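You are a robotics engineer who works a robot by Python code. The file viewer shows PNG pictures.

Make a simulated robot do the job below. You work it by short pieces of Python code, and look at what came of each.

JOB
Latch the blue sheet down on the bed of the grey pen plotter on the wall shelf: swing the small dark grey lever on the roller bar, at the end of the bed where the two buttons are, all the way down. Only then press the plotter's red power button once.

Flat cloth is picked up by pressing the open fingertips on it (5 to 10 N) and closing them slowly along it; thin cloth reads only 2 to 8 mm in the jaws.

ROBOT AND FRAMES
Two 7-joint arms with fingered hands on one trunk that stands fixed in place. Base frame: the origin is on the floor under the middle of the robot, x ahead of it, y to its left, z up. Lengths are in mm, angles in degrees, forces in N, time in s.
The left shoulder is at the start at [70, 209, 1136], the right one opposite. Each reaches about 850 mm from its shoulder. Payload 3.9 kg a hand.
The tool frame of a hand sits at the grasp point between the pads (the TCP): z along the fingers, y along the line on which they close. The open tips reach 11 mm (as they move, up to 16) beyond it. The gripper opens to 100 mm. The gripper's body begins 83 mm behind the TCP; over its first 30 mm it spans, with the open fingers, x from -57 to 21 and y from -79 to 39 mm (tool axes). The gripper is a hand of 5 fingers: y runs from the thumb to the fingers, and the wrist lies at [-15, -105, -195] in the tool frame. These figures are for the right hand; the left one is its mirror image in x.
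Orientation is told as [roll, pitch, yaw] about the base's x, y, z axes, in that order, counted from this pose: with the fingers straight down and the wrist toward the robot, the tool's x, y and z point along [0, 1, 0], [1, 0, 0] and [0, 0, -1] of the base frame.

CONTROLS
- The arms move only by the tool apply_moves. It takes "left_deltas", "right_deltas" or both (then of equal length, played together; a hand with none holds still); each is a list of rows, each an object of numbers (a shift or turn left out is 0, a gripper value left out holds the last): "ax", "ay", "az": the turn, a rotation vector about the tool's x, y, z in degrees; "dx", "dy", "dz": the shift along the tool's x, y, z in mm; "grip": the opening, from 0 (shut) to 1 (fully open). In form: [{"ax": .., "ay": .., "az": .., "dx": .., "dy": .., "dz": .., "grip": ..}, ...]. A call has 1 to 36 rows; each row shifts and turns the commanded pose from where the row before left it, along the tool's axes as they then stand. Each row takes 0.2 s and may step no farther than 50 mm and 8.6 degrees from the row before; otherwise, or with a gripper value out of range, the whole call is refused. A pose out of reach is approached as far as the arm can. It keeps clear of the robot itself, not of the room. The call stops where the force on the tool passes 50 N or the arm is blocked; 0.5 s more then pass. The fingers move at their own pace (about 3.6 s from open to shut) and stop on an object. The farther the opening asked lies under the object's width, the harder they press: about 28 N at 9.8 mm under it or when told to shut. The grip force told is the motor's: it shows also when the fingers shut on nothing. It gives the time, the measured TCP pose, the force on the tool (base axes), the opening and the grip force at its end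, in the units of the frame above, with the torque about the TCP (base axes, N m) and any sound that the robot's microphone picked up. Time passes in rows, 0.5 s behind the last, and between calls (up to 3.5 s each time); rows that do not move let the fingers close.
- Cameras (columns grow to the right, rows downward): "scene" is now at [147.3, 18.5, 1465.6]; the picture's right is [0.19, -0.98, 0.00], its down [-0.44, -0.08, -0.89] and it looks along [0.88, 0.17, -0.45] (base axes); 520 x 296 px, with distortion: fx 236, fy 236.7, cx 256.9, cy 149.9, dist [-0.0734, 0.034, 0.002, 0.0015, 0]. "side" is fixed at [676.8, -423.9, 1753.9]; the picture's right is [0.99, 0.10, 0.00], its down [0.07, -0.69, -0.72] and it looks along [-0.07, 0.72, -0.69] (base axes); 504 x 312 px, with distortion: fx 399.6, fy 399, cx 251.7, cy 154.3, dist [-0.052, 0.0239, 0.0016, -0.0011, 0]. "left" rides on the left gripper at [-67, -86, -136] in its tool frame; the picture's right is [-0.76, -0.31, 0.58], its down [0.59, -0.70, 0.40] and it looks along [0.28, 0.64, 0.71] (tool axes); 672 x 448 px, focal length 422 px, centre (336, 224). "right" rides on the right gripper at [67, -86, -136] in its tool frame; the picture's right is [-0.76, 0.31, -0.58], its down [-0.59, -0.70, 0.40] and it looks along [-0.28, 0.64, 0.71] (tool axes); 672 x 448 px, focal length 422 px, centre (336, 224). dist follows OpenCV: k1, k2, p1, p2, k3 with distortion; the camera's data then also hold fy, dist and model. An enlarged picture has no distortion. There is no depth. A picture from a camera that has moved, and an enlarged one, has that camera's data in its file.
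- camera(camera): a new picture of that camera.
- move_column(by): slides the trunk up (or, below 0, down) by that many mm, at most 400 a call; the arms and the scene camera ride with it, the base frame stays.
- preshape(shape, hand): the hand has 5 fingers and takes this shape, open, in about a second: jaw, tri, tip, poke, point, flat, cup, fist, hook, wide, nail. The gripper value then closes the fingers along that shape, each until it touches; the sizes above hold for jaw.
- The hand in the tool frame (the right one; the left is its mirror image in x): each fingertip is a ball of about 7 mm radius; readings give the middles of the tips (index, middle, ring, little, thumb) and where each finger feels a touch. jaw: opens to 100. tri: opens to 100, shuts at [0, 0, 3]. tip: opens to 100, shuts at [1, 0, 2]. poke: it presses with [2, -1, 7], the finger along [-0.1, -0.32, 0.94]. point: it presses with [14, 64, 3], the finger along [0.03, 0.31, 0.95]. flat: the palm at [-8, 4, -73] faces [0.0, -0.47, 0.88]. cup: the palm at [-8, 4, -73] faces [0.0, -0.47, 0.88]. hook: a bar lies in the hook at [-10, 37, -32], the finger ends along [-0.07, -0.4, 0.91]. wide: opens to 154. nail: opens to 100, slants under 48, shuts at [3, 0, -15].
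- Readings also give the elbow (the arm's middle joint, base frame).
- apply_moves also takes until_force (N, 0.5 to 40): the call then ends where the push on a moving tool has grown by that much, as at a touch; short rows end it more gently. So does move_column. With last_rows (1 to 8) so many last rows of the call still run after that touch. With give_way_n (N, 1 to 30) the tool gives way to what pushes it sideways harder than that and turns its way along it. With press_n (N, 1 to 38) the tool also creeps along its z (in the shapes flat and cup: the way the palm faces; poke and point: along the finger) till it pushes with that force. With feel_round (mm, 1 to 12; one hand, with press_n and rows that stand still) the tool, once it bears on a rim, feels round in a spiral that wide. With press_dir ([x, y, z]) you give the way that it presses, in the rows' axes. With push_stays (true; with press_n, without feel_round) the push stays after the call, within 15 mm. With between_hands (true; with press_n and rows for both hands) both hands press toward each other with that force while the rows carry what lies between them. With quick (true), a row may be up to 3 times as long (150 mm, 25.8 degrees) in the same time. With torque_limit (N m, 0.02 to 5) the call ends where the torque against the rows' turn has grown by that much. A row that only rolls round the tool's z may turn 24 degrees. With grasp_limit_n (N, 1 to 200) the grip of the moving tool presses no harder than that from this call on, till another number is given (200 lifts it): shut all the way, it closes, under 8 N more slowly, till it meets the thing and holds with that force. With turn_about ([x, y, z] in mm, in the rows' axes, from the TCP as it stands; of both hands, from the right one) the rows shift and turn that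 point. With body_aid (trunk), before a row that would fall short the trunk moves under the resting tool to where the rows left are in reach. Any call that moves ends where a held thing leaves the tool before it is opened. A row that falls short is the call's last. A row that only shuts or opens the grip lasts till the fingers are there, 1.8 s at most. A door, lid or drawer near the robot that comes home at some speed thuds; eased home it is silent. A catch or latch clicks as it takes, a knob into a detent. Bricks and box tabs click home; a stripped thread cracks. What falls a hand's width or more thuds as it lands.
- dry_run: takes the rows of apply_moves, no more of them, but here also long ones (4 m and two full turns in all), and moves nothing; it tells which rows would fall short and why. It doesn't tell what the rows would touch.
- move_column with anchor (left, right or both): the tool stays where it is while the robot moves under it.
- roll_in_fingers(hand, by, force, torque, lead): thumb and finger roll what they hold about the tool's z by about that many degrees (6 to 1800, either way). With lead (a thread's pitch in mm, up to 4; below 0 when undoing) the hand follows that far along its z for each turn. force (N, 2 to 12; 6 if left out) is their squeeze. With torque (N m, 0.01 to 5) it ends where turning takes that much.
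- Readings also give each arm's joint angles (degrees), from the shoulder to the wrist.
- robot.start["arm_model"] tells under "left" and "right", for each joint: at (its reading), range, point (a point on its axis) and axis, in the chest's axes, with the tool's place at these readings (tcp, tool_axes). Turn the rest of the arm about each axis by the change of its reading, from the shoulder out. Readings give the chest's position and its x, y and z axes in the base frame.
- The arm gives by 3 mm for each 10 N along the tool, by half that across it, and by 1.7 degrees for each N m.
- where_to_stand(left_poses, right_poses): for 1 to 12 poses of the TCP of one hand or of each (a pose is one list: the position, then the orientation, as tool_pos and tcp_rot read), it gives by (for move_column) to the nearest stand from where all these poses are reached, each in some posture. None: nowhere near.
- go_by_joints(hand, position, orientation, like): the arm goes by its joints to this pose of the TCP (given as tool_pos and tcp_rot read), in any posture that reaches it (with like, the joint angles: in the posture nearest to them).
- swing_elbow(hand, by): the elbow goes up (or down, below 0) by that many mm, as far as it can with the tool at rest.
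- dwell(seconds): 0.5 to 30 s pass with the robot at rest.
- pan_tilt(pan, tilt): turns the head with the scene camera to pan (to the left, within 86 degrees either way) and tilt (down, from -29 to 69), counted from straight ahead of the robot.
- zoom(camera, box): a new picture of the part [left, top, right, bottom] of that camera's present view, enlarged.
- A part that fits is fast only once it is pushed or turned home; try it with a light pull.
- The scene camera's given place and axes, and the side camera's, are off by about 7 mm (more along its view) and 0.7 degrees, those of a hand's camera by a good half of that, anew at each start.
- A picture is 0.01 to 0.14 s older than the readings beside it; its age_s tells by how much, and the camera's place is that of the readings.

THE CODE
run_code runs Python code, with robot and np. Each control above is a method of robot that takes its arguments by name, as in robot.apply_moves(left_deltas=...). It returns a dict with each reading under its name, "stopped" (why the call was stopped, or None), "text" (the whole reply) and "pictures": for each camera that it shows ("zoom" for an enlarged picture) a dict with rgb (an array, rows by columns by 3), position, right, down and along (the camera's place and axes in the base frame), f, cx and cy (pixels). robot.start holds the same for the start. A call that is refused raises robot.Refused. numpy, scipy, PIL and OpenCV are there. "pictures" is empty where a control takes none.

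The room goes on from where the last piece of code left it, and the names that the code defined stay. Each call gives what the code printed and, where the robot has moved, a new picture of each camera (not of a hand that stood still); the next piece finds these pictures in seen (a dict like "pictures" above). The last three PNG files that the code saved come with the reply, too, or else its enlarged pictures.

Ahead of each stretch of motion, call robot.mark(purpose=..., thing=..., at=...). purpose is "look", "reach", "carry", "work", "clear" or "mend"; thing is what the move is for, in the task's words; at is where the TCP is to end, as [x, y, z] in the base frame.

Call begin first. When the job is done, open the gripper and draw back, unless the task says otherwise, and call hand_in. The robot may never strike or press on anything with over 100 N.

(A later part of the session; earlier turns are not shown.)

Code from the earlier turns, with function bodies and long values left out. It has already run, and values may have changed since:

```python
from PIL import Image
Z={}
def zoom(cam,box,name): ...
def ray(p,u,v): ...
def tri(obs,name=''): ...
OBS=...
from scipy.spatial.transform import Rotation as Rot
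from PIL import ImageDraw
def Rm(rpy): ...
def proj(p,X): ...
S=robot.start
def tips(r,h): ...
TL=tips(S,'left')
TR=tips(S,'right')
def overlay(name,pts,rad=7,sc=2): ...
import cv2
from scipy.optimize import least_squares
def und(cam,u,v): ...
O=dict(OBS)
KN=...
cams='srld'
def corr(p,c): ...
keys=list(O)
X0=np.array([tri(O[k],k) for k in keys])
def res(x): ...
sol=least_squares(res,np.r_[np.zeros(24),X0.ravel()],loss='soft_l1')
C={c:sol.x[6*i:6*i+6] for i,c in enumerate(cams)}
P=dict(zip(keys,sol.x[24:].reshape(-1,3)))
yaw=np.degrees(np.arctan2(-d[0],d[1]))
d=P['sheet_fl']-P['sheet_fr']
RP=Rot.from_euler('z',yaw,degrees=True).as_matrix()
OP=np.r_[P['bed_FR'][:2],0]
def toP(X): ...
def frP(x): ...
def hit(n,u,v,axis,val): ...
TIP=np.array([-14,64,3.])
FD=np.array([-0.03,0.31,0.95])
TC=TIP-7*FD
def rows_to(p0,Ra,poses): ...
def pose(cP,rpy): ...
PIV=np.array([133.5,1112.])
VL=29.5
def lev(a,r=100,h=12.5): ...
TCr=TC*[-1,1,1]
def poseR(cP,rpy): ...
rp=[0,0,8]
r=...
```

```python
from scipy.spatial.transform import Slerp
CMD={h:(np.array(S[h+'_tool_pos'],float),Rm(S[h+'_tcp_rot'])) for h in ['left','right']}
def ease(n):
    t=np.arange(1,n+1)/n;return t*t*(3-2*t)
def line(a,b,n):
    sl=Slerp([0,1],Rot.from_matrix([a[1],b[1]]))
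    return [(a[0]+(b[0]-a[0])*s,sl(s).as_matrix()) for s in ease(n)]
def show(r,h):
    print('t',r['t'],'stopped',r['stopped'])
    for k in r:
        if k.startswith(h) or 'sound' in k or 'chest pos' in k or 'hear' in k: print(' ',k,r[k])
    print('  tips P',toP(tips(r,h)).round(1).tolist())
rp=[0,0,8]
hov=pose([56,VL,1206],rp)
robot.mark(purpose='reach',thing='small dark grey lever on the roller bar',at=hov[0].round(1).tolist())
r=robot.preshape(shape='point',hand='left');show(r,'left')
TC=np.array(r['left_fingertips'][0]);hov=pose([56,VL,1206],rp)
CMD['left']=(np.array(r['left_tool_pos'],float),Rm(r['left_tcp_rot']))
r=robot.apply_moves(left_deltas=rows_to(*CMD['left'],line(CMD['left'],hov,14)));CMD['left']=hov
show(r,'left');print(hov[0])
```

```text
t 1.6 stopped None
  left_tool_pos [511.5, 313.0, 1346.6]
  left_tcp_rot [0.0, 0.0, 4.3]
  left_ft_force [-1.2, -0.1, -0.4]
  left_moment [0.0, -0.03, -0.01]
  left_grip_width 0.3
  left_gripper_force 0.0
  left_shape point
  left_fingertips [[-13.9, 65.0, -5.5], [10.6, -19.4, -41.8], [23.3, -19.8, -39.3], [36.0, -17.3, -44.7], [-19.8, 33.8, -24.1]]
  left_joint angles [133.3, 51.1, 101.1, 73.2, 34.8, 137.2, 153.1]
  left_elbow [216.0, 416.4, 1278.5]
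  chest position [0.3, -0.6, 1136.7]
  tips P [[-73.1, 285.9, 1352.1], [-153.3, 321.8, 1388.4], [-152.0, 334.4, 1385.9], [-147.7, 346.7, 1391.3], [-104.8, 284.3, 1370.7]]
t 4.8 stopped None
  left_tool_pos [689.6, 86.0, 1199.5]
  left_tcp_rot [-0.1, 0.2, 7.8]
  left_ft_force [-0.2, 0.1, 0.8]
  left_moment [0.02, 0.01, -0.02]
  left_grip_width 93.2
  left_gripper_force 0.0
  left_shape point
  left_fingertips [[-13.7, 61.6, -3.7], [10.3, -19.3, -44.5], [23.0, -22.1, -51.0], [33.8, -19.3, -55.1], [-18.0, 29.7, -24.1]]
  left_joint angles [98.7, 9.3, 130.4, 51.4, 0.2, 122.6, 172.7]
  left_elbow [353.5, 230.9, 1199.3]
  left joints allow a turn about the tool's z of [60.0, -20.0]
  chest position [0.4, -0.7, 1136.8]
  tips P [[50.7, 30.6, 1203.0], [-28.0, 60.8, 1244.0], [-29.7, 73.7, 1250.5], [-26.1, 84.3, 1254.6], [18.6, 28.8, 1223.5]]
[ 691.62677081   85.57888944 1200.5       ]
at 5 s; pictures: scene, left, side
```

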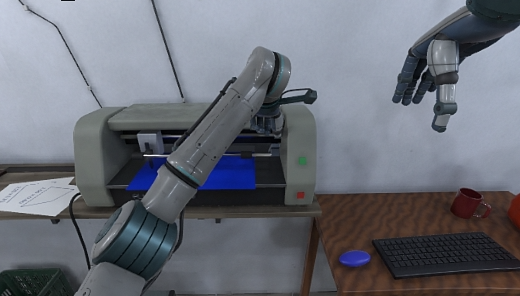

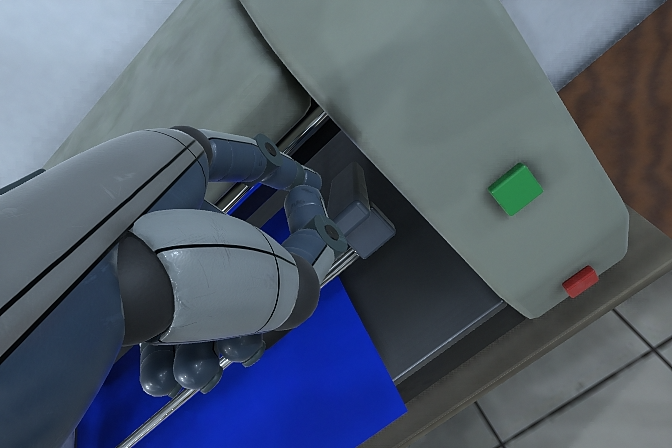

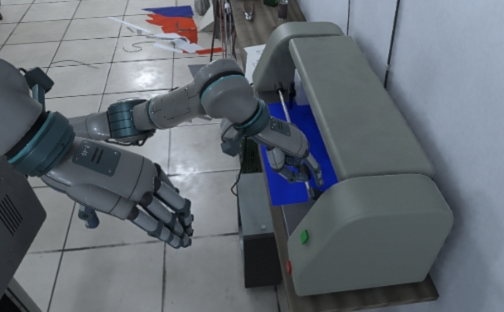

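```python
rH=r;TC=np.array(r['left_fingertips'][0])
def zc(cam,box,name,pts=[],balls=[],sc=1):
    p=robot.zoom(camera=cam,box=box)['pictures']['zoom'];Z[name]=p;q=corr(p,C[name[0]])
    im=Image.fromarray(np.array(p['rgb'],dtype=np.uint8));im=im.resize((im.width*sc,im.height*sc),Image.LANCZOS);d=ImageDraw.Draw(im)
    for X in pts:
        (u,v),z=proj(q,X);u*=sc;v*=sc;d.ellipse([u-2,v-2,u+2,v+2],fill=(255,255,0))
    for X in balls:
        (u,v),z=proj(q,X);u*=sc;v*=sc;k=7*sc*p['f']/z;d.ellipse([u-k,v-k,u+k,v+k],outline=(255,255,0))
    im.save(name+'.png')
zc('left',[270,140,450,270],'l3',list(P.values()),tips(r,'left')[:1])
zc('left',[450,150,660,330],'l4',list(P.values()))
zc('side',[270,150,350,220],'d3',list(P.values()),tips(r,'left')[:1],2)
for rp in [[0,0,8],[0,0,4],[5,0,8],[0,5,8]]:
    ps=[pose(lev(a,103),rp) for a in [35,30,25,20,15,10,5,0,-4]]
    print(rp,robot.dry_run(left_deltas=rows_to(*CMD['left'],ps))['text'])
```

```text
[0, 0, 8] every row is in reach
left fingertips at the last pose, as now bent (base frame): [[732.0, 75.0, 1118.0], [649.0, 87.0, 1159.0], [644.0, 100.0, 1165.0], [645.0, 111.0, 1169.0], [701.0, 66.0, 1138.0]]
[0, 0, 4] every row is in reach
left fingertips at the last pose, as now bent (base frame): [[732.0, 75.0, 1118.0], [650.0, 93.0, 1159.0], [646.0, 106.0, 1165.0], [647.0, 117.0, 1169.0], [701.0, 69.0, 1138.0]]
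[5, 0, 8] every row is in reach
left fingertips at the last pose, as now bent (base frame): [[732.0, 75.0, 1118.0], [649.0, 84.0, 1161.0], [645.0, 95.0, 1168.0], [645.0, 106.0, 1173.0], [702.0, 65.0, 1138.0]]
[0, 5, 8] every row is in reach
left fingertips at the last pose, as now bent (base frame): [[732.0, 75.0, 1118.0], [653.0, 88.0, 1166.0], [648.0, 100.0, 1172.0], [649.0, 111.0, 1176.0], [703.0, 67.0, 1141.0]]
at 5 s; pictures: scene, side, l3.png, l4.png, d3.png
```

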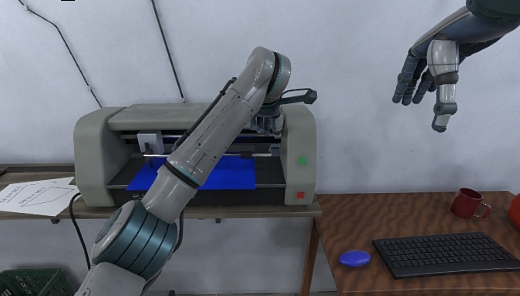

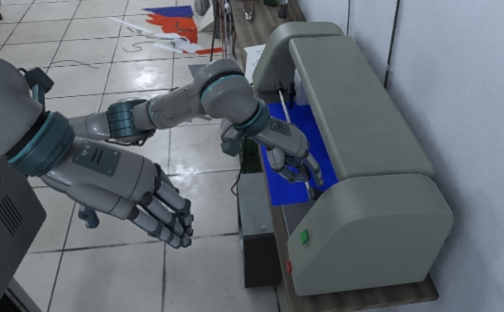

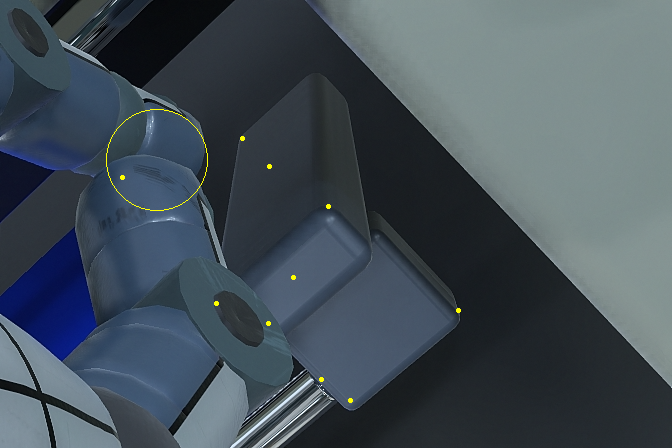

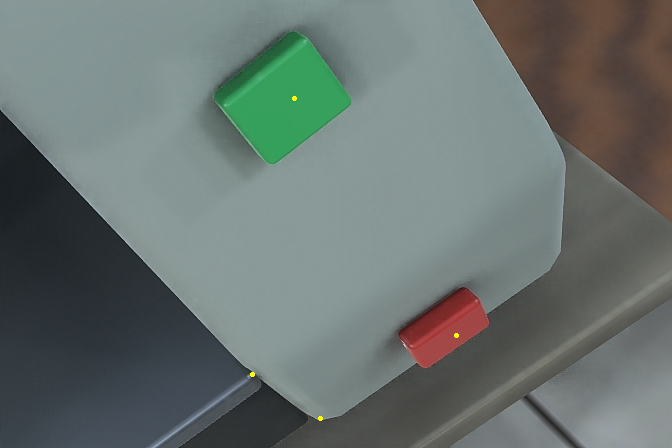

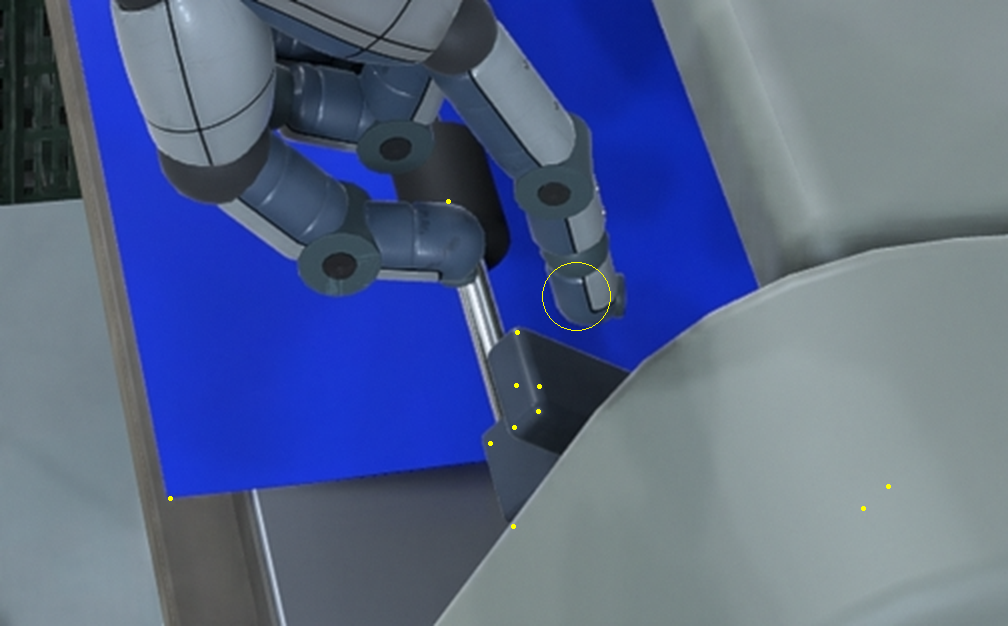

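```python
c0=toP(CMD['left'][0]+CMD['left'][1]@TC)
cs=[c0+(lev(36)-c0)*s for s in np.arange(1,6)/5]+[lev(a) for a in list(np.arange(33.5,5,-2.5))+list(np.arange(4.5,-6,-1.0))]
ps=[pose(c,[0,0,8-3*min(1,(i+1)/8)]) for i,c in enumerate(cs)]
print(len(ps))
robot.mark(purpose='work',thing='small dark grey lever on the roller bar',at=pose(lev(-1),[0,0,5])[0].round(1).tolist())
r=robot.apply_moves(left_deltas=rows_to(*CMD['left'],ps),until_force=10)
print(r['text']);show(r,'left')
```

```text
28
t: 10.8
left_tool_pos: [672.3, 84.7, 1114.7]
left_tcp_rot: [-0.3, -0.6, 5.3]
left_ft_force: [-0.7, 1.1, 4.9]
left_moment: [-0.01, -0.35, 0.02]
left_grip_width: 0.0
left_gripper_force: 0.0
left_shape: point
left_fingertips: [[-14.5, 64.0, -3.7], [10.3, -19.3, -44.5], [23.0, -22.1, -51.0], [33.8, -19.3, -55.1], [-18.0, 29.7, -24.1]]
left_touch: [[-13.8, 63.8, 0.1], -, -, -, -]
left_joint angles: [80.2, 14.9, 137.5, 73.4, -9.4, 125.4, 173.9]
left_elbow: [353.2, 264.5, 1108.8]
right_tool_pos: [515.5, -149.1, 1364.1]
right_tcp_rot: [-0.1, -0.1, 4.3]
right_ft_force: [0.2, 0.7, 0.6]
right_moment: [0.0, 0.01, -0.01]
right_grip_width: 100.1
right_gripper_force: 0.0
right_shape: jaw
right_fingertips: [[5.8, 54.8, -0.1], [-11.1, 57.1, 4.4], [-28.1, 57.8, -0.2], [-43.4, 53.4, -21.1], [0.4, -58.1, 2.7]]
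right_joint angles: [169.6, 21.8, 39.1, 70.3, -11.4, -94.3, 50.1]
right_elbow: [141.9, -301.5, 1402.1]
left joints allow a turn about the tool's z of: [80.0, -40.0]
trunk travel left (down, up): [-777.0, 63.0]
chest position: [-2.4, -0.1, 1136.5]
chest axes: [[1.0, 0.0, 0.001], [0.0, 1.0, -0.0001], [-0.001, 0.0001, 1.0]]
head pan, tilt: [10.8, 26.5]
t 10.8 stopped None
  left_tool_pos [672.3, 84.7, 1114.7]
  left_tcp_rot [-0.3, -0.6, 5.3]
  left_ft_force [-0.7, 1.1, 4.9]
  left_moment [-0.01, -0.35, 0.02]
  left_grip_width 0.0
  left_gripper_force 0.0
  left_shape point
  left_fingertips [[-14.5, 64.0, -3.7], [10.3, -19.3, -44.5], [23.0, -22.1, -51.0], [33.8, -19.3, -55.1], [-18.0, 29.7, -24.1]]
  left_touch [[-13.8, 63.8, 0.1], None, None, None, None]
  left_joint angles [80.2, 14.9, 137.5, 73.4, -9.4, 125.4, 173.9]
  left_elbow [353.2, 264.5, 1108.8]
  left joints allow a turn about the tool's z of [80.0, -40.0]
  chest position [-2.4, -0.1, 1136.5]
  tips P [[34.9, 29.3, 1119.1], [-45.2, 64.3, 1158.9], [-46.5, 77.2, 1165.3], [-42.5, 87.7, 1169.4], [0.2, 30.1, 1139.2]]
at 11 s; pictures: scene, left, side
```

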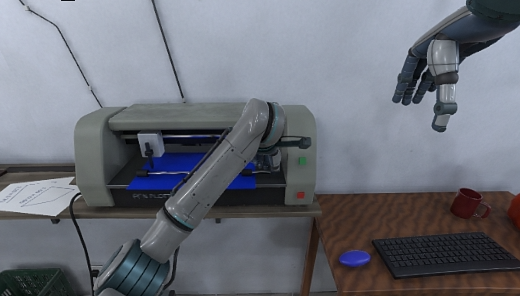

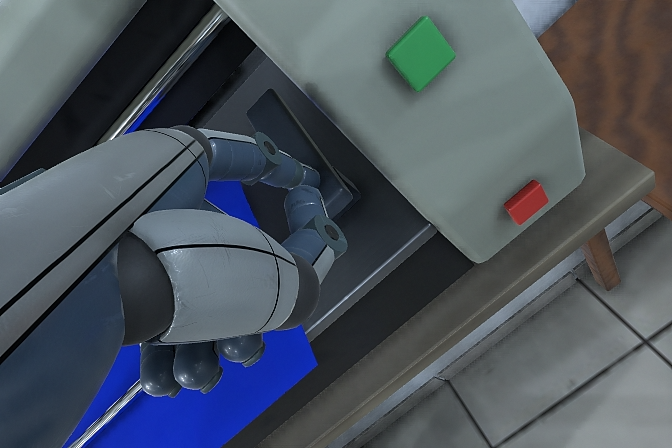

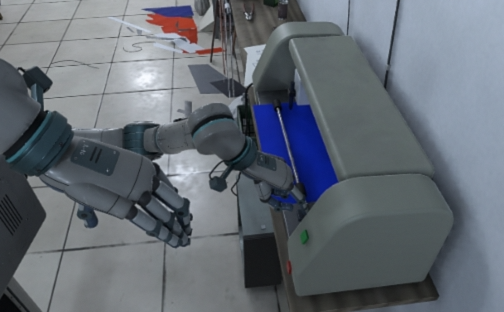

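```python
CMD['left']=ps[-1];rL=r
def sw(X,a):
    x=toP(X);d=x[[0,2]]-PIV;a=np.radians(a);c,s=np.cos(a),np.sin(a)
    e=np.array([c*d[0]-s*d[1],s*d[0]+c*d[1]])+PIV;return frP([e[0],x[1],e[1]])
mv=['bar_end','lever_tipL','lever_tipR','blk_BL','blk_BR','roller_R','roller_L']
pts=[sw(P[k],37) for k in mv];print([toP(x).round(1) for x in pts])
zc('left',[220,70,430,240],'l5',pts)
zc('scene',[120,150,190,195],'s5',pts,sc=2)
zc('side',[240,80,320,130],'d5',pts,sc=2)
```

```text
[array([  43.1,   43. , 1087.2]), array([  19.2,   40.6, 1112.9]), array([  18.5,   18.2, 1112.8]), array([  40.3,   41.2, 1081.9]), array([  40. ,   17.8, 1082. ]), array([  43.1,  112.1, 1087.2]), array([  42.7,  422.5, 1087.7])]
at 11 s; pictures: l5.png, s5.png, d5.png
```

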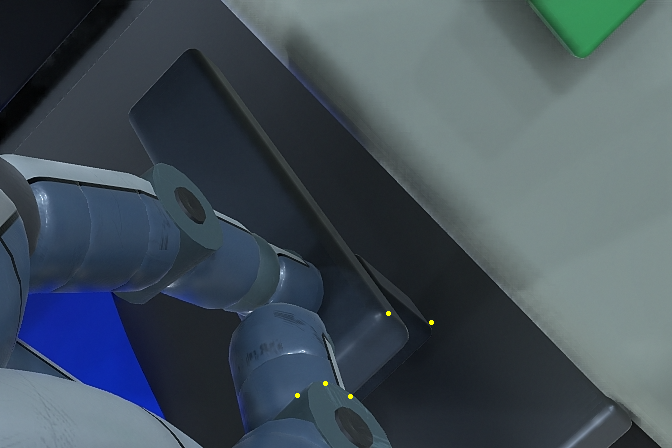

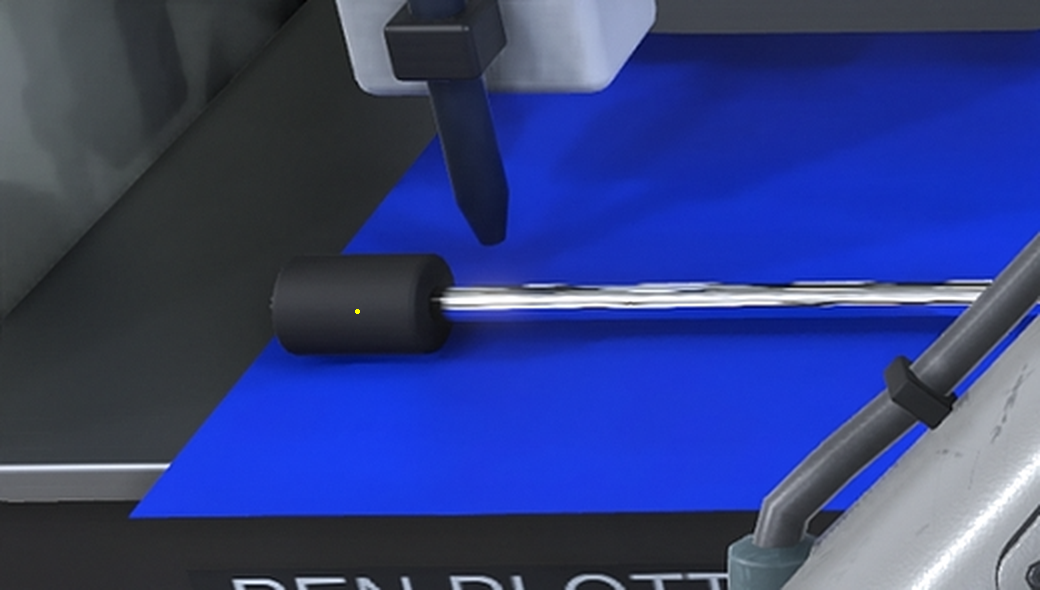

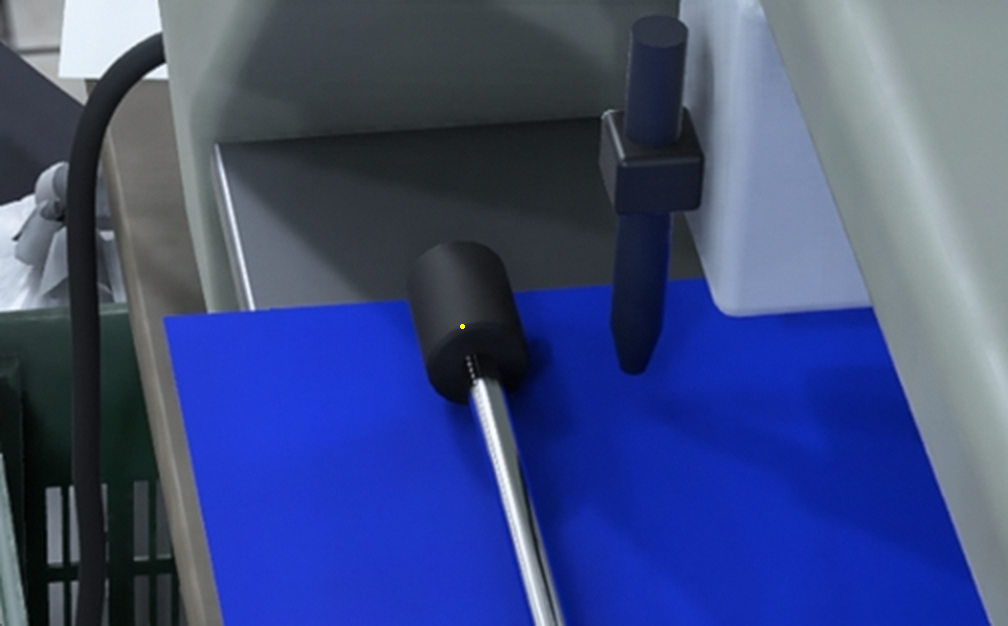

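```python
ps=[(CMD['left'][0]+np.array([0,0,-1.0*i]),CMD['left'][1]) for i in range(1,6)]
robot.mark(purpose='work',thing='small dark grey lever on the roller bar',at=ps[-1][0].round(1).tolist())
r=robot.apply_moves(left_deltas=rows_to(*CMD['left'],ps),until_force=7)
show(r,'left');print([l for l in r['text'].split('\n') if not l.startswith(('left','right'))])
zc('left',[220,70,430,240],'l6',pts)
zc('scene',[120,150,190,195],'s6',pts,sc=2)
zc('side',[240,80,320,130],'d6',pts,sc=2)
```

```text
t 12.3 stopped None
  left_tool_pos [670.9, 82.6, 1112.6]
  left_tcp_rot [-0.3, -1.3, 5.2]
  left_ft_force [-1.9, 1.6, 8.7]
  left_moment [-0.08, -0.54, 0.06]
  left_grip_width 0.0
  left_gripper_force 0.1
  left_shape point
  left_fingertips [[-14.1, 64.6, -4.9], [10.3, -19.3, -44.5], [23.0, -22.1, -51.0], [33.8, -19.3, -55.1], [-18.0, 29.7, -24.1]]
  left_touch [[-14.0, 65.1, -0.9], None, None, None, None]
  left_joint angles [79.1, 15.0, 138.1, 74.8, -10.3, 125.2, 174.1]
  left_elbow [353.9, 265.6, 1101.6]
  left joints allow a turn about the tool's z of [80.0, -40.0]
  chest position [-1.1, -0.3, 1136.6]
  tips P [[33.6, 27.8, 1119.0], [-47.5, 62.6, 1156.6], [-48.9, 75.6, 1163.0], [-44.9, 86.0, 1167.1], [-1.9, 28.3, 1137.5]]
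['t: 12.3', 'trunk travel left (down, up): [-777.0, 63.0]', 'chest position: [-1.1, -0.3, 1136.6]', 'chest axes: [[1.0, 0.0, 0.0018], [0.0, 1.0, 0.0], [-0.0018, 0.0, 1.0]]', 'head pan, tilt: [10.8, 26.5]']
at 12 s; pictures: scene, side, l6.png, s6.png, d6.png
```

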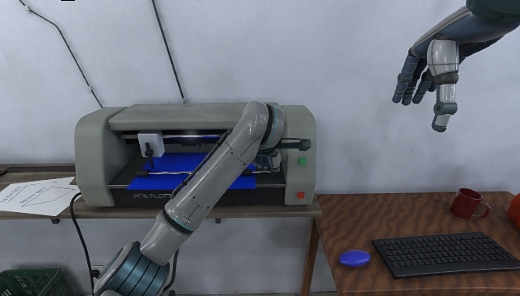

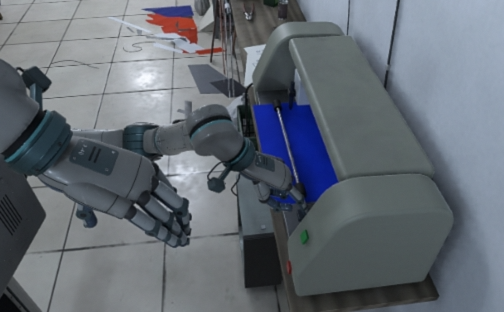

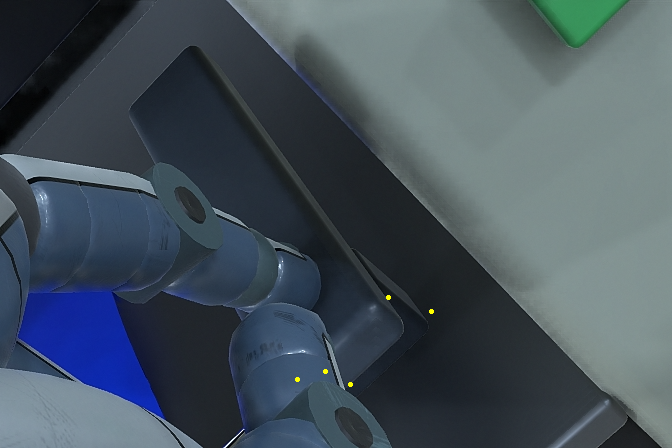

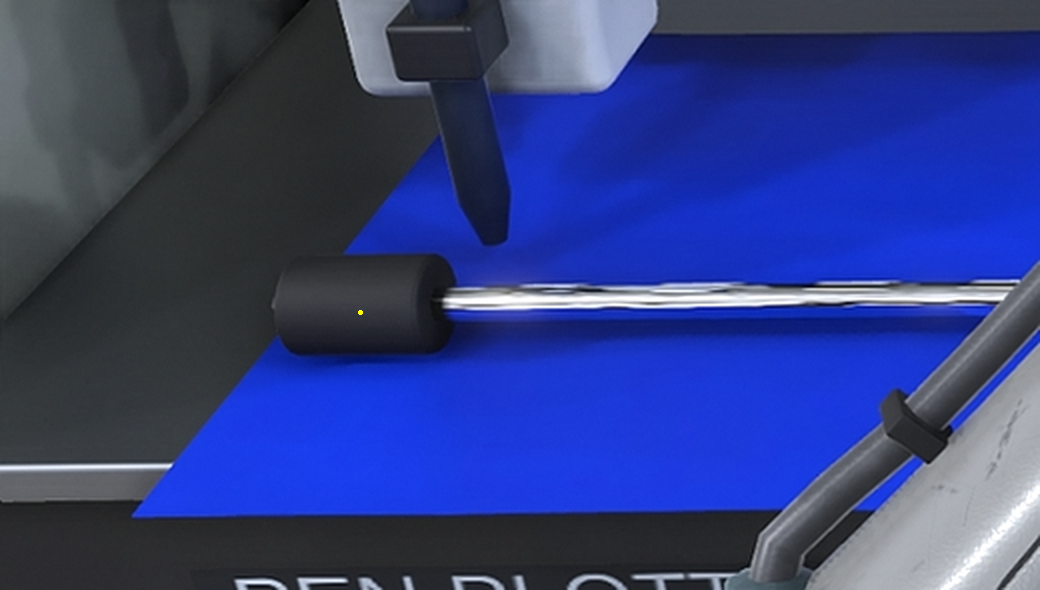

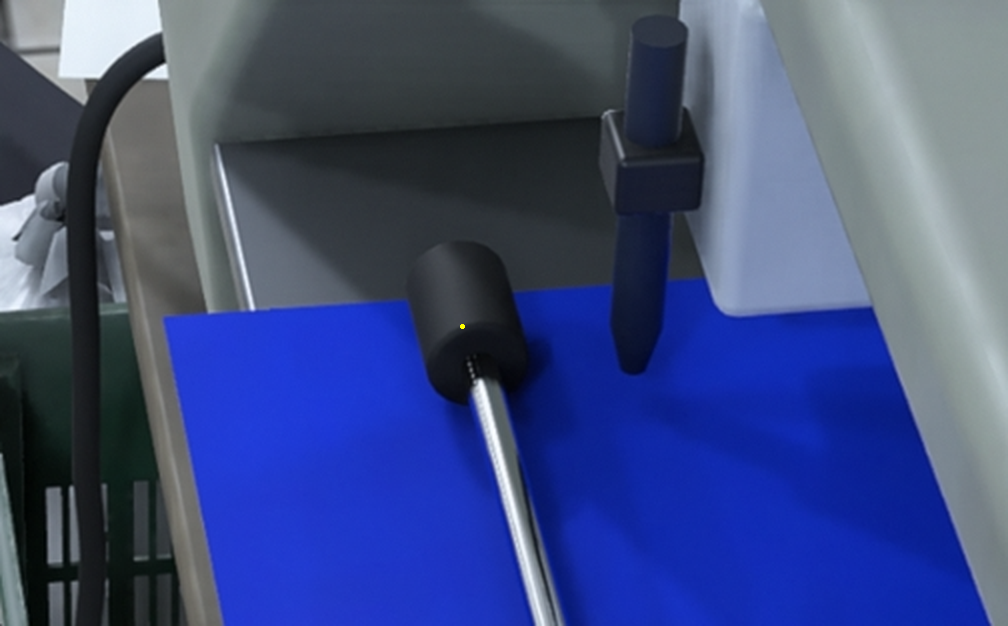

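```python
CMD['left']=ps[-1]
def bez(cp,Ra,Rb,n):
    sl=Slerp([0,1],Rot.from_matrix([Ra,Rb]));out=[]
    for s in ease(n):
        q=[np.array(c,float) for c in cp]
        while len(q)>1:q=[a+(b-a)*s for a,b in zip(q,q[1:])]
        out.append((q[0],sl(s).as_matrix()))
    return out
a=CMD['left'][0]
ps=bez([a,a+[0,0,90],[530,260,1290]],CMD['left'][1],Rm([0,0,4.3]),13)
rows=rows_to(*CMD['left'],ps);t=robot.dry_run(left_deltas=rows)['text'];print(t)
if t.startswith('every'):
    robot.mark(purpose='clear',thing='small dark grey lever on the roller bar',at=[530,260,1290])
    r=robot.apply_moves(left_deltas=rows);CMD['left']=ps[-1];show(r,'left')
    print([l for l in r['text'].split('\n') if not l.startswith(('left','right'))])
    zc('scene',[225,145,325,210],'s7',[P['red'],P['green']],sc=2)
    zc('side',[240,80,320,130],'d7',pts,sc=2)
```

```text
every row is in reach
left fingertips at the last pose, as now bent (base frame): [[595.0, 251.0, 1296.0], [510.0, 268.0, 1336.0], [506.0, 281.0, 1342.0], [507.0, 292.0, 1346.0], [561.0, 244.0, 1315.0]]
t 15.4 stopped None
  left_tool_pos [528.6, 259.1, 1288.8]
  left_tcp_rot [0.0, 0.2, 4.4]
  left_ft_force [-0.2, -0.3, 0.1]
  left_moment [-0.02, 0.0, 0.02]
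  left_grip_width 93.1
  left_gripper_force 0.1
  left_shape point
  left_fingertips [[-13.6, 62.5, -4.0], [10.3, -19.3, -44.5], [23.0, -22.1, -51.0], [33.8, -19.3, -55.1], [-18.0, 29.7, -24.1]]
  left_joint angles [108.8, 47.7, 126.5, 85.6, 12.4, 148.4, 153.4]
  left_elbow [264.0, 404.6, 1221.1]
  left joints allow a turn about the tool's z of [90.0, -30.0]
  chest position [-0.5, 0.1, 1135.4]
  tips P [[-70.2, 230.3, 1292.6], [-147.9, 265.1, 1333.4], [-148.9, 278.1, 1339.9], [-144.6, 288.4, 1344.0], [-103.3, 230.4, 1312.8]]
['t: 15.4', 'trunk travel left (down, up): [-777.0, 63.0]', 'chest position: [-0.5, 0.1, 1135.4]', 'chest axes: [[1.0, 0.0, 0.0002], [0.0, 1.0, -0.0001], [-0.0002, 0.0001, 1.0]]', 'head pan, tilt: [10.8, 26.5]']
at 15 s; pictures: scene, left, side, s7.png, d7.png
```

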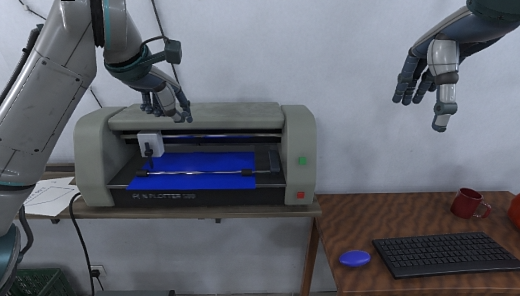

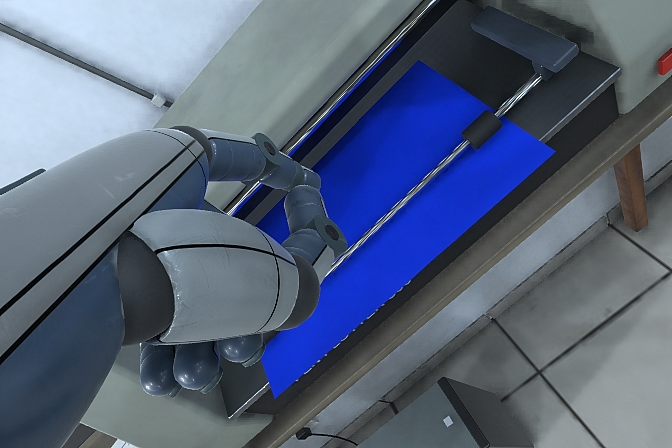

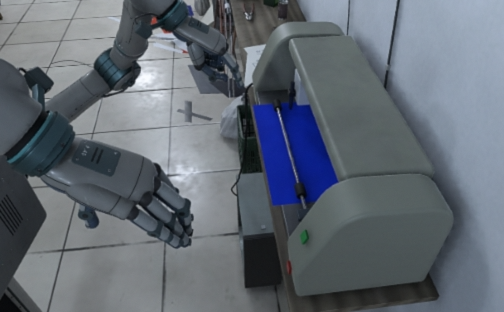

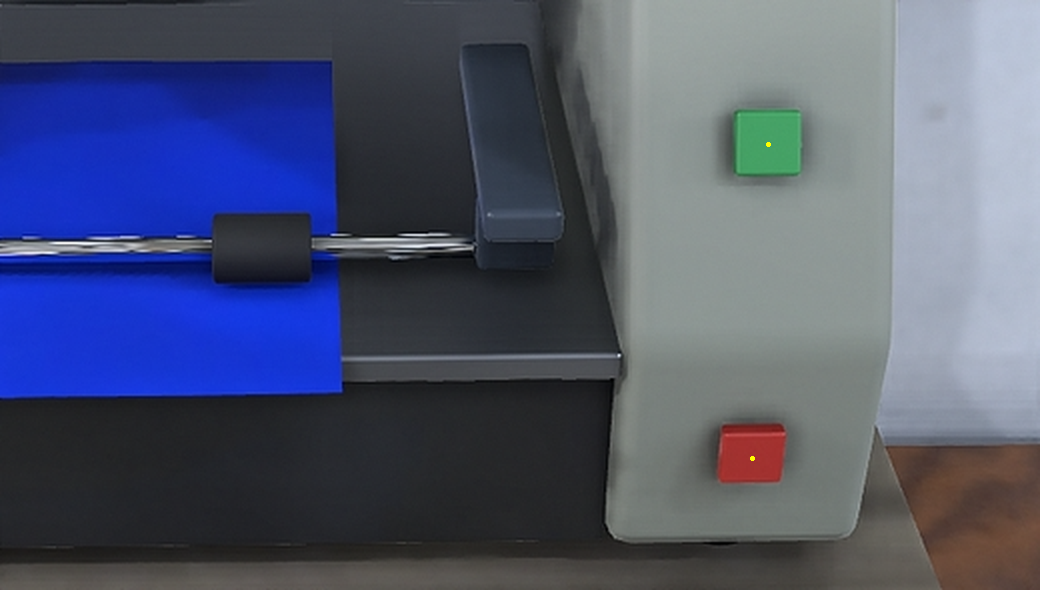

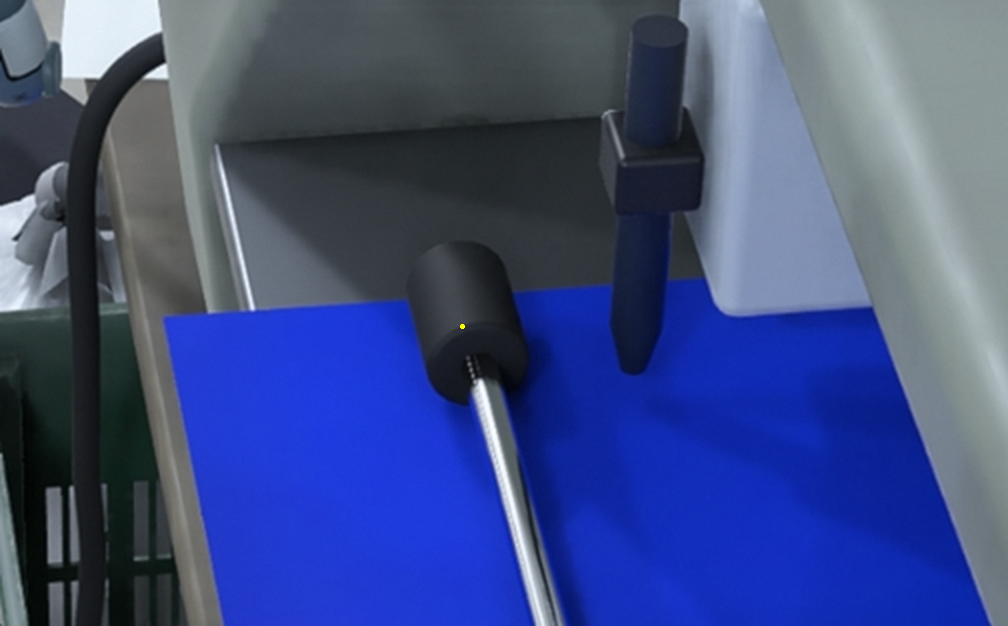

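```python
TCr=np.array([13.7,62,-3.8]);rb=[0,-52,12]
hb=poseR([-40,-43,1041.5],rb)
ps=line(CMD['right'],hb,17)
t=robot.dry_run(right_deltas=rows_to(*CMD['right'],ps+[poseR([-5,-43,1042],rb)]))['text'];print(t)
print([toP(p+R@TCr).round(0).tolist() for p,R in ps])
if t.startswith('every'):
    robot.mark(purpose='reach',thing='red power button',at=hb[0].round(1).tolist())
    r=robot.preshape(shape='point',hand='right')
    r=robot.apply_moves(right_deltas=rows_to(*CMD['right'],ps));CMD['right']=hb;show(r,'right');print(hb[0])
    zc('right',[260,90,470,250],'r8',[P['red']],tips(r,'right')[:1])
    zc('scene',[270,165,340,225],'s8',[P['red']],tips(r,'right')[:1],sc=2)
    zc('side',[245,240,325,295],'d8',[P['red']],tips(r,'right')[:1],sc=2)
```

```text
every row is in reach
right fingertips at the last pose, as now bent (base frame): [[714.0, -10.0, 1034.0], [722.0, -26.0, 1033.0], [722.0, -43.0, 1035.0], [707.0, -62.0, 1045.0], [650.0, -30.0, 943.0]]
[[-163.0, -137.0, 1365.0], [-159.0, -135.0, 1356.0], [-153.0, -130.0, 1342.0], [-144.0, -125.0, 1324.0], [-135.0, -118.0, 1302.0], [-124.0, -111.0, 1277.0], [-113.0, -103.0, 1250.0], [-102.0, -95.0, 1222.0], [-91.0, -86.0, 1194.0], [-81.0, -78.0, 1165.0], [-71.0, -70.0, 1138.0], [-63.0, -63.0, 1112.0], [-55.0, -56.0, 1089.0], [-49.0, -51.0, 1070.0], [-44.0, -47.0, 1055.0], [-41.0, -44.0, 1045.0], [-40.0, -43.0, 1042.0]]
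t 20.9 stopped None
  right_tool_pos [647.6, -31.3, 990.1]
  right_tcp_rot [0.5, -51.8, 11.9]
  right_ft_force [0.0, -0.1, -0.3]
  right_moment [0.01, -0.02, 0.0]
  right_grip_width 93.2
  right_gripper_force 0.2
  right_shape point
  right_fingertips [[14.0, 62.3, -4.2], [-9.9, -18.9, -45.2], [-22.4, -21.5, -49.7], [-33.7, -19.2, -54.9], [16.4, 29.7, -23.3]]
  right_joint angles [123.6, 20.5, 33.6, 112.0, -164.1, -76.7, 165.4]
  right_elbow [312.4, -294.8, 1266.7]
  right joints allow a turn about the tool's z of [90.0, 0.0]
  chest position [1.4, 0.4, 1136.0]
  tips P [[-40.4, -43.0, 1041.7], [-122.8, -66.7, 1003.1], [-127.9, -79.2, 1003.8], [-130.6, -90.6, 1008.8], [-75.6, -40.5, 1027.9]]
[647.93161421 -31.06672704 990.30381967]
at 21 s; pictures: scene, right, side, r8.png, s8.png, d8.png
```

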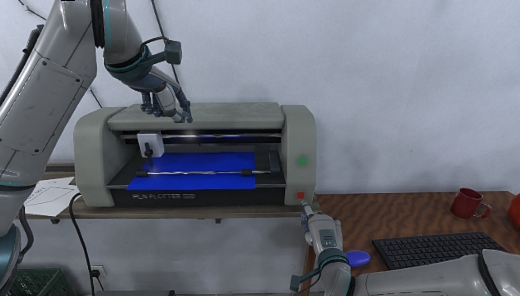

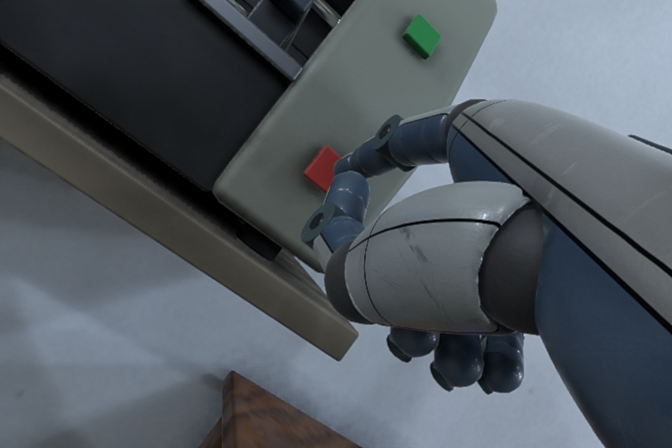

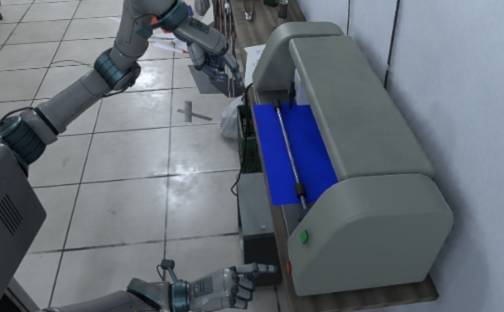

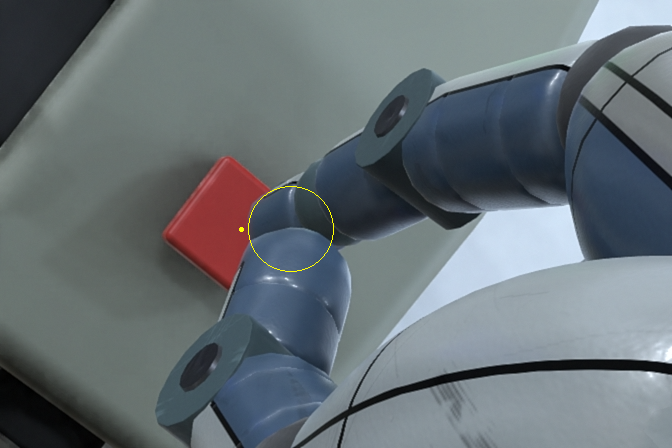

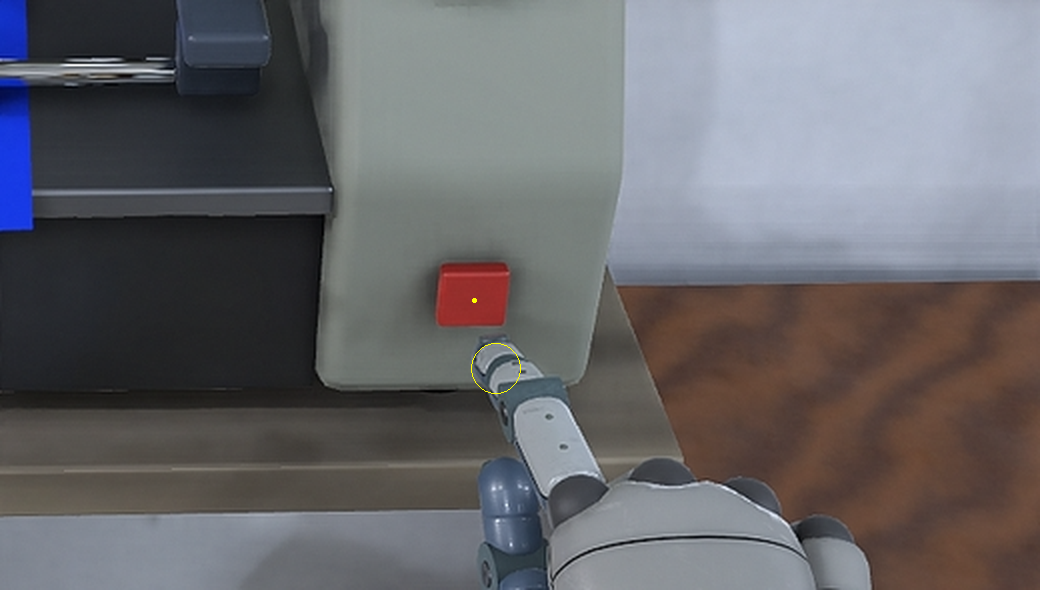

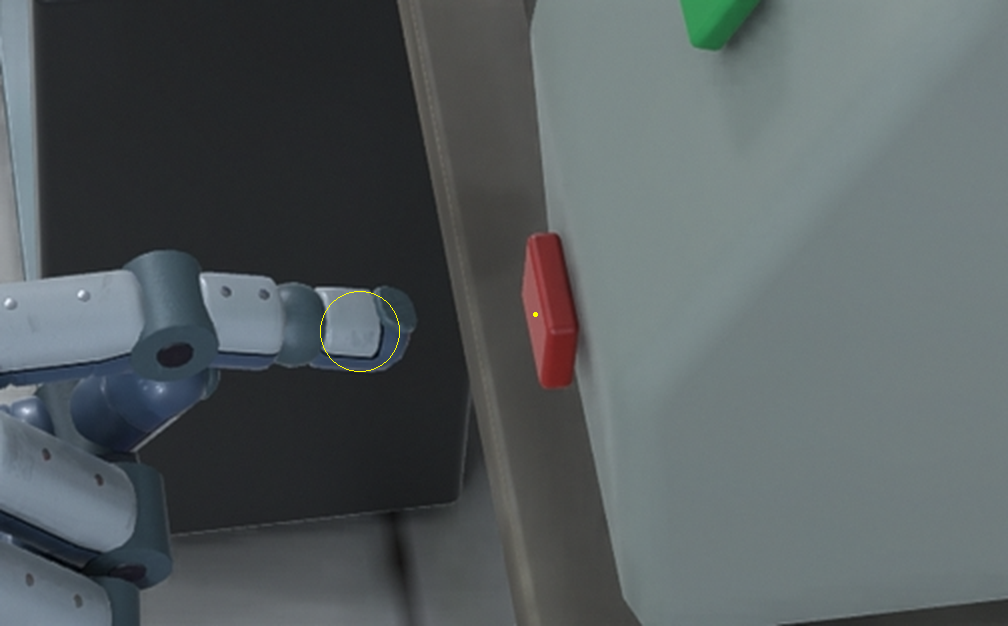

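```python
us=list(np.arange(-36,-19,4.))+list(np.arange(-18.4,-3,1.6))
ps=[poseR([u,-43,1041.5],rb) for u in us]
rows=rows_to(*CMD['right'],ps);t=robot.dry_run(right_deltas=rows)['text'];print(t)
if t.startswith('every'):
    robot.mark(purpose='work',thing='red power button',at=poseR([-11,-43,1041.5],rb)[0].round(1).tolist())
    r=robot.apply_moves(right_deltas=rows,until_force=7);show(r,'right')
    print([l for l in r['text'].split('\n') if not l.startswith(('left','right'))])
    zc('right',[260,90,470,250],'r9',[P['red']])
    zc('scene',[270,165,340,225],'s9',[P['red']],sc=2)
    zc('side',[245,240,325,295],'d9',[P['red']],sc=2)
```

```text
every row is in reach
right fingertips at the last pose, as now bent (base frame): [[715.0, -2.0, 1041.0], [640.0, -42.0, 1003.0], [637.0, -56.0, 1003.0], [637.0, -68.0, 1009.0], [680.0, -6.0, 1028.0]]
t 23.6 stopped stopped in row 11 (right hand): the force on the tool changed by as much as was asked; the commanded pose now lies on the row's line, as far along as the tool got
  right_tool_pos [672.8, -24.9, 990.5]
  right_tcp_rot [0.4, -52.1, 11.9]
  right_ft_force [-4.5, -1.6, -1.1]
  right_moment [0.03, -0.14, 0.03]
  right_grip_width 0.0
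  right_gripper_force 0.0
  right_shape point
  right_fingertips [[13.8, 60.4, -2.8], [-9.9, -18.9, -45.2], [-22.4, -21.5, -49.7], [-33.7, -19.2, -54.9], [16.4, 29.7, -23.3]]
  right_touch [[10.6, 68.4, 0.8], None, None, None, None]
  right_joint angles [122.7, 16.7, 32.7, 106.0, -164.4, -73.2, 166.9]
  right_elbow [321.3, -273.7, 1265.8]
  right joints allow a turn about the tool's z of [90.0, 0.0]
  chest position [0.1, -0.8, 1136.9]
  heard click
  tips P [[-14.7, -42.2, 1039.9], [-96.9, -65.7, 1003.3], [-102.1, -78.2, 1004.0], [-104.8, -89.5, 1008.9], [-49.8, -39.6, 1028.3]]
['t: 23.6', 'trunk travel left (down, up): [-778.0, 62.0]', 'chest position: [0.1, -0.8, 1136.9]', 'chest axes: [[1.0, 0.0, 0.0008], [0.0, 1.0, 0.0003], [-0.0008, -0.0003, 1.0]]', 'head pan, tilt: [10.8, 26.5]', 'heard: click', "stopped in row 11 (right hand): the force on the tool changed by as much as was asked; the commanded pose now lies on the row's line, as far along as the tool got"]
at 24 s; pictures: scene, right, side, r9.png, s9.png, d9.png
```

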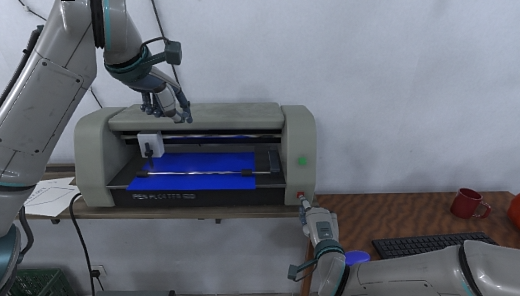

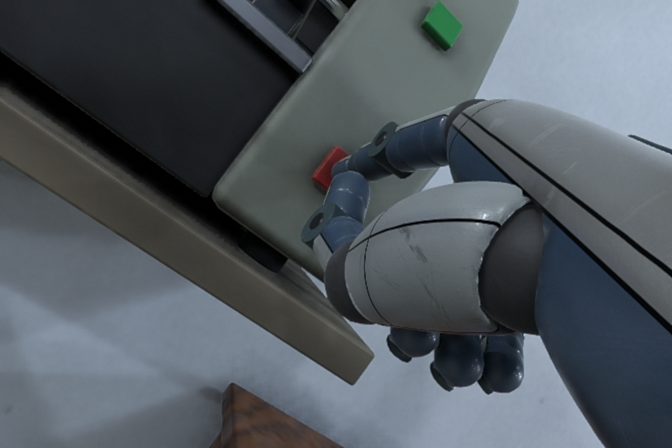

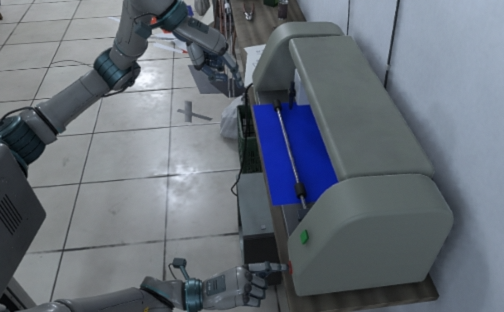

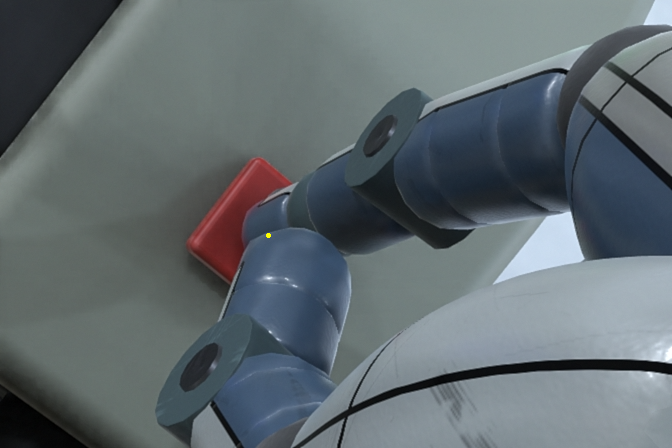

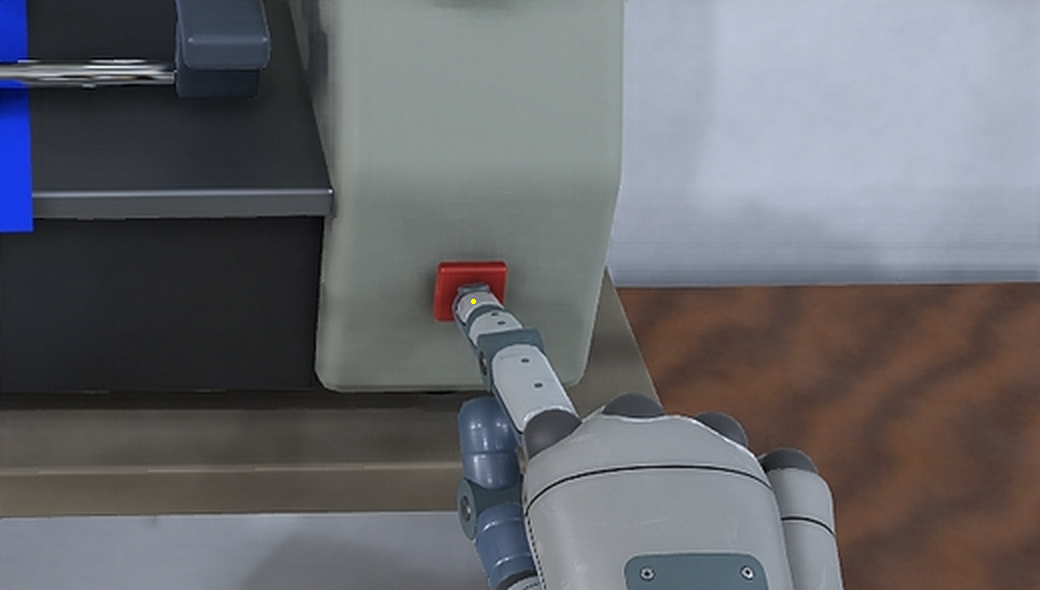

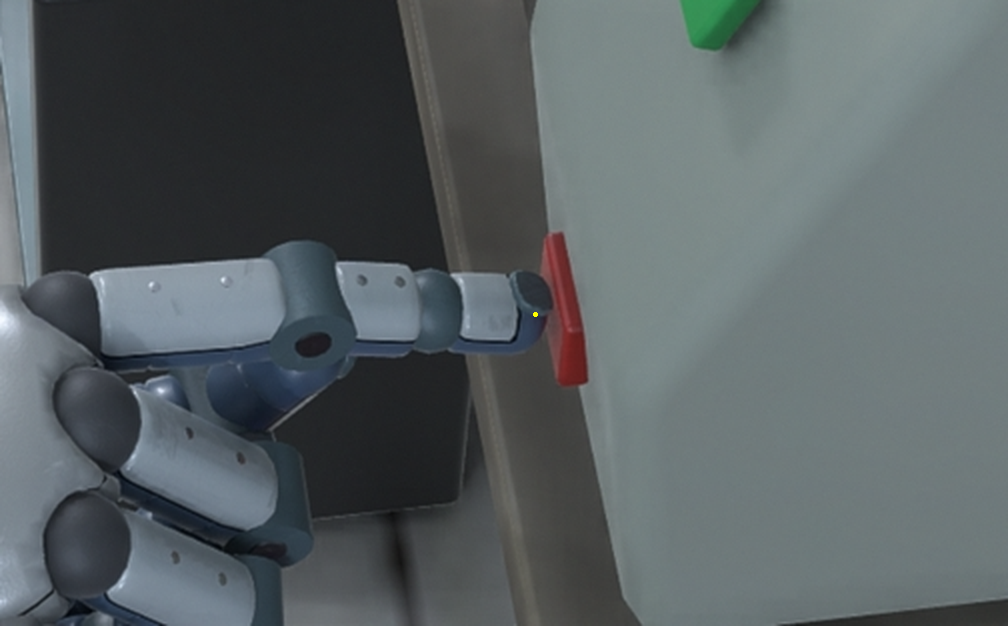

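```python
CMD['right']=(np.array(r['right_tool_pos'],float),Rm(rb))
a=CMD['right'][0];e=poseR([-140,-75,1140],[0,-42,10])
ps=bez([a,a+RP@[-85,0,0],e[0]],Rm(rb),e[1],9)
rows=rows_to(*CMD['right'],ps);t=robot.dry_run(right_deltas=rows)['text'];print(t)
if t.startswith('every'):
    robot.mark(purpose='clear',thing='red power button',at=e[0].round(1).tolist())
    r=robot.apply_moves(right_deltas=rows);CMD['right']=e;show(r,'right')
    zc('scene',[100,95,330,220],'s10',sc=2)
    zc('side',[240,80,320,130],'d10',pts,sc=2)
    zc('side',[245,240,325,295],'d11',[P['red']],sc=2)
```

```text
every row is in reach
right fingertips at the last pose, as now bent (base frame): [[589.0, -63.0, 1138.0], [507.0, -102.0, 1116.0], [503.0, -116.0, 1117.0], [504.0, -127.0, 1123.0], [552.0, -67.0, 1133.0]]
t 25.9 stopped None
  right_tool_pos [549.6, -84.5, 1094.0]
  right_tcp_rot [0.3, -42.0, 10.0]
  right_ft_force [-0.4, -0.1, 0.2]
  right_moment [0.04, 0.0, 0.0]
  right_grip_width 0.0
  right_gripper_force 0.0
  right_shape point
  right_fingertips [[14.0, 62.4, -2.6], [-9.9, -18.9, -45.2], [-22.4, -21.5, -49.7], [-33.7, -19.2, -54.9], [16.4, 29.7, -23.3]]
  right_joint angles [152.7, 44.1, 34.9, 137.2, -142.6, -62.6, 135.1]
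  right_elbow [190.4, -395.9, 1317.4]
  right joints allow a turn about the tool's z of [40.0, -150.0]
  chest position [0.9, -0.1, 1136.0]
  tips P [[-137.6, -75.7, 1137.7], [-227.3, -96.3, 1114.9], [-232.7, -108.6, 1116.5], [-234.8, -119.9, 1121.8], [-175.6, -71.9, 1131.3]]
at 26 s; pictures: scene, right, side, s10.png, d10.png, d11.png
```

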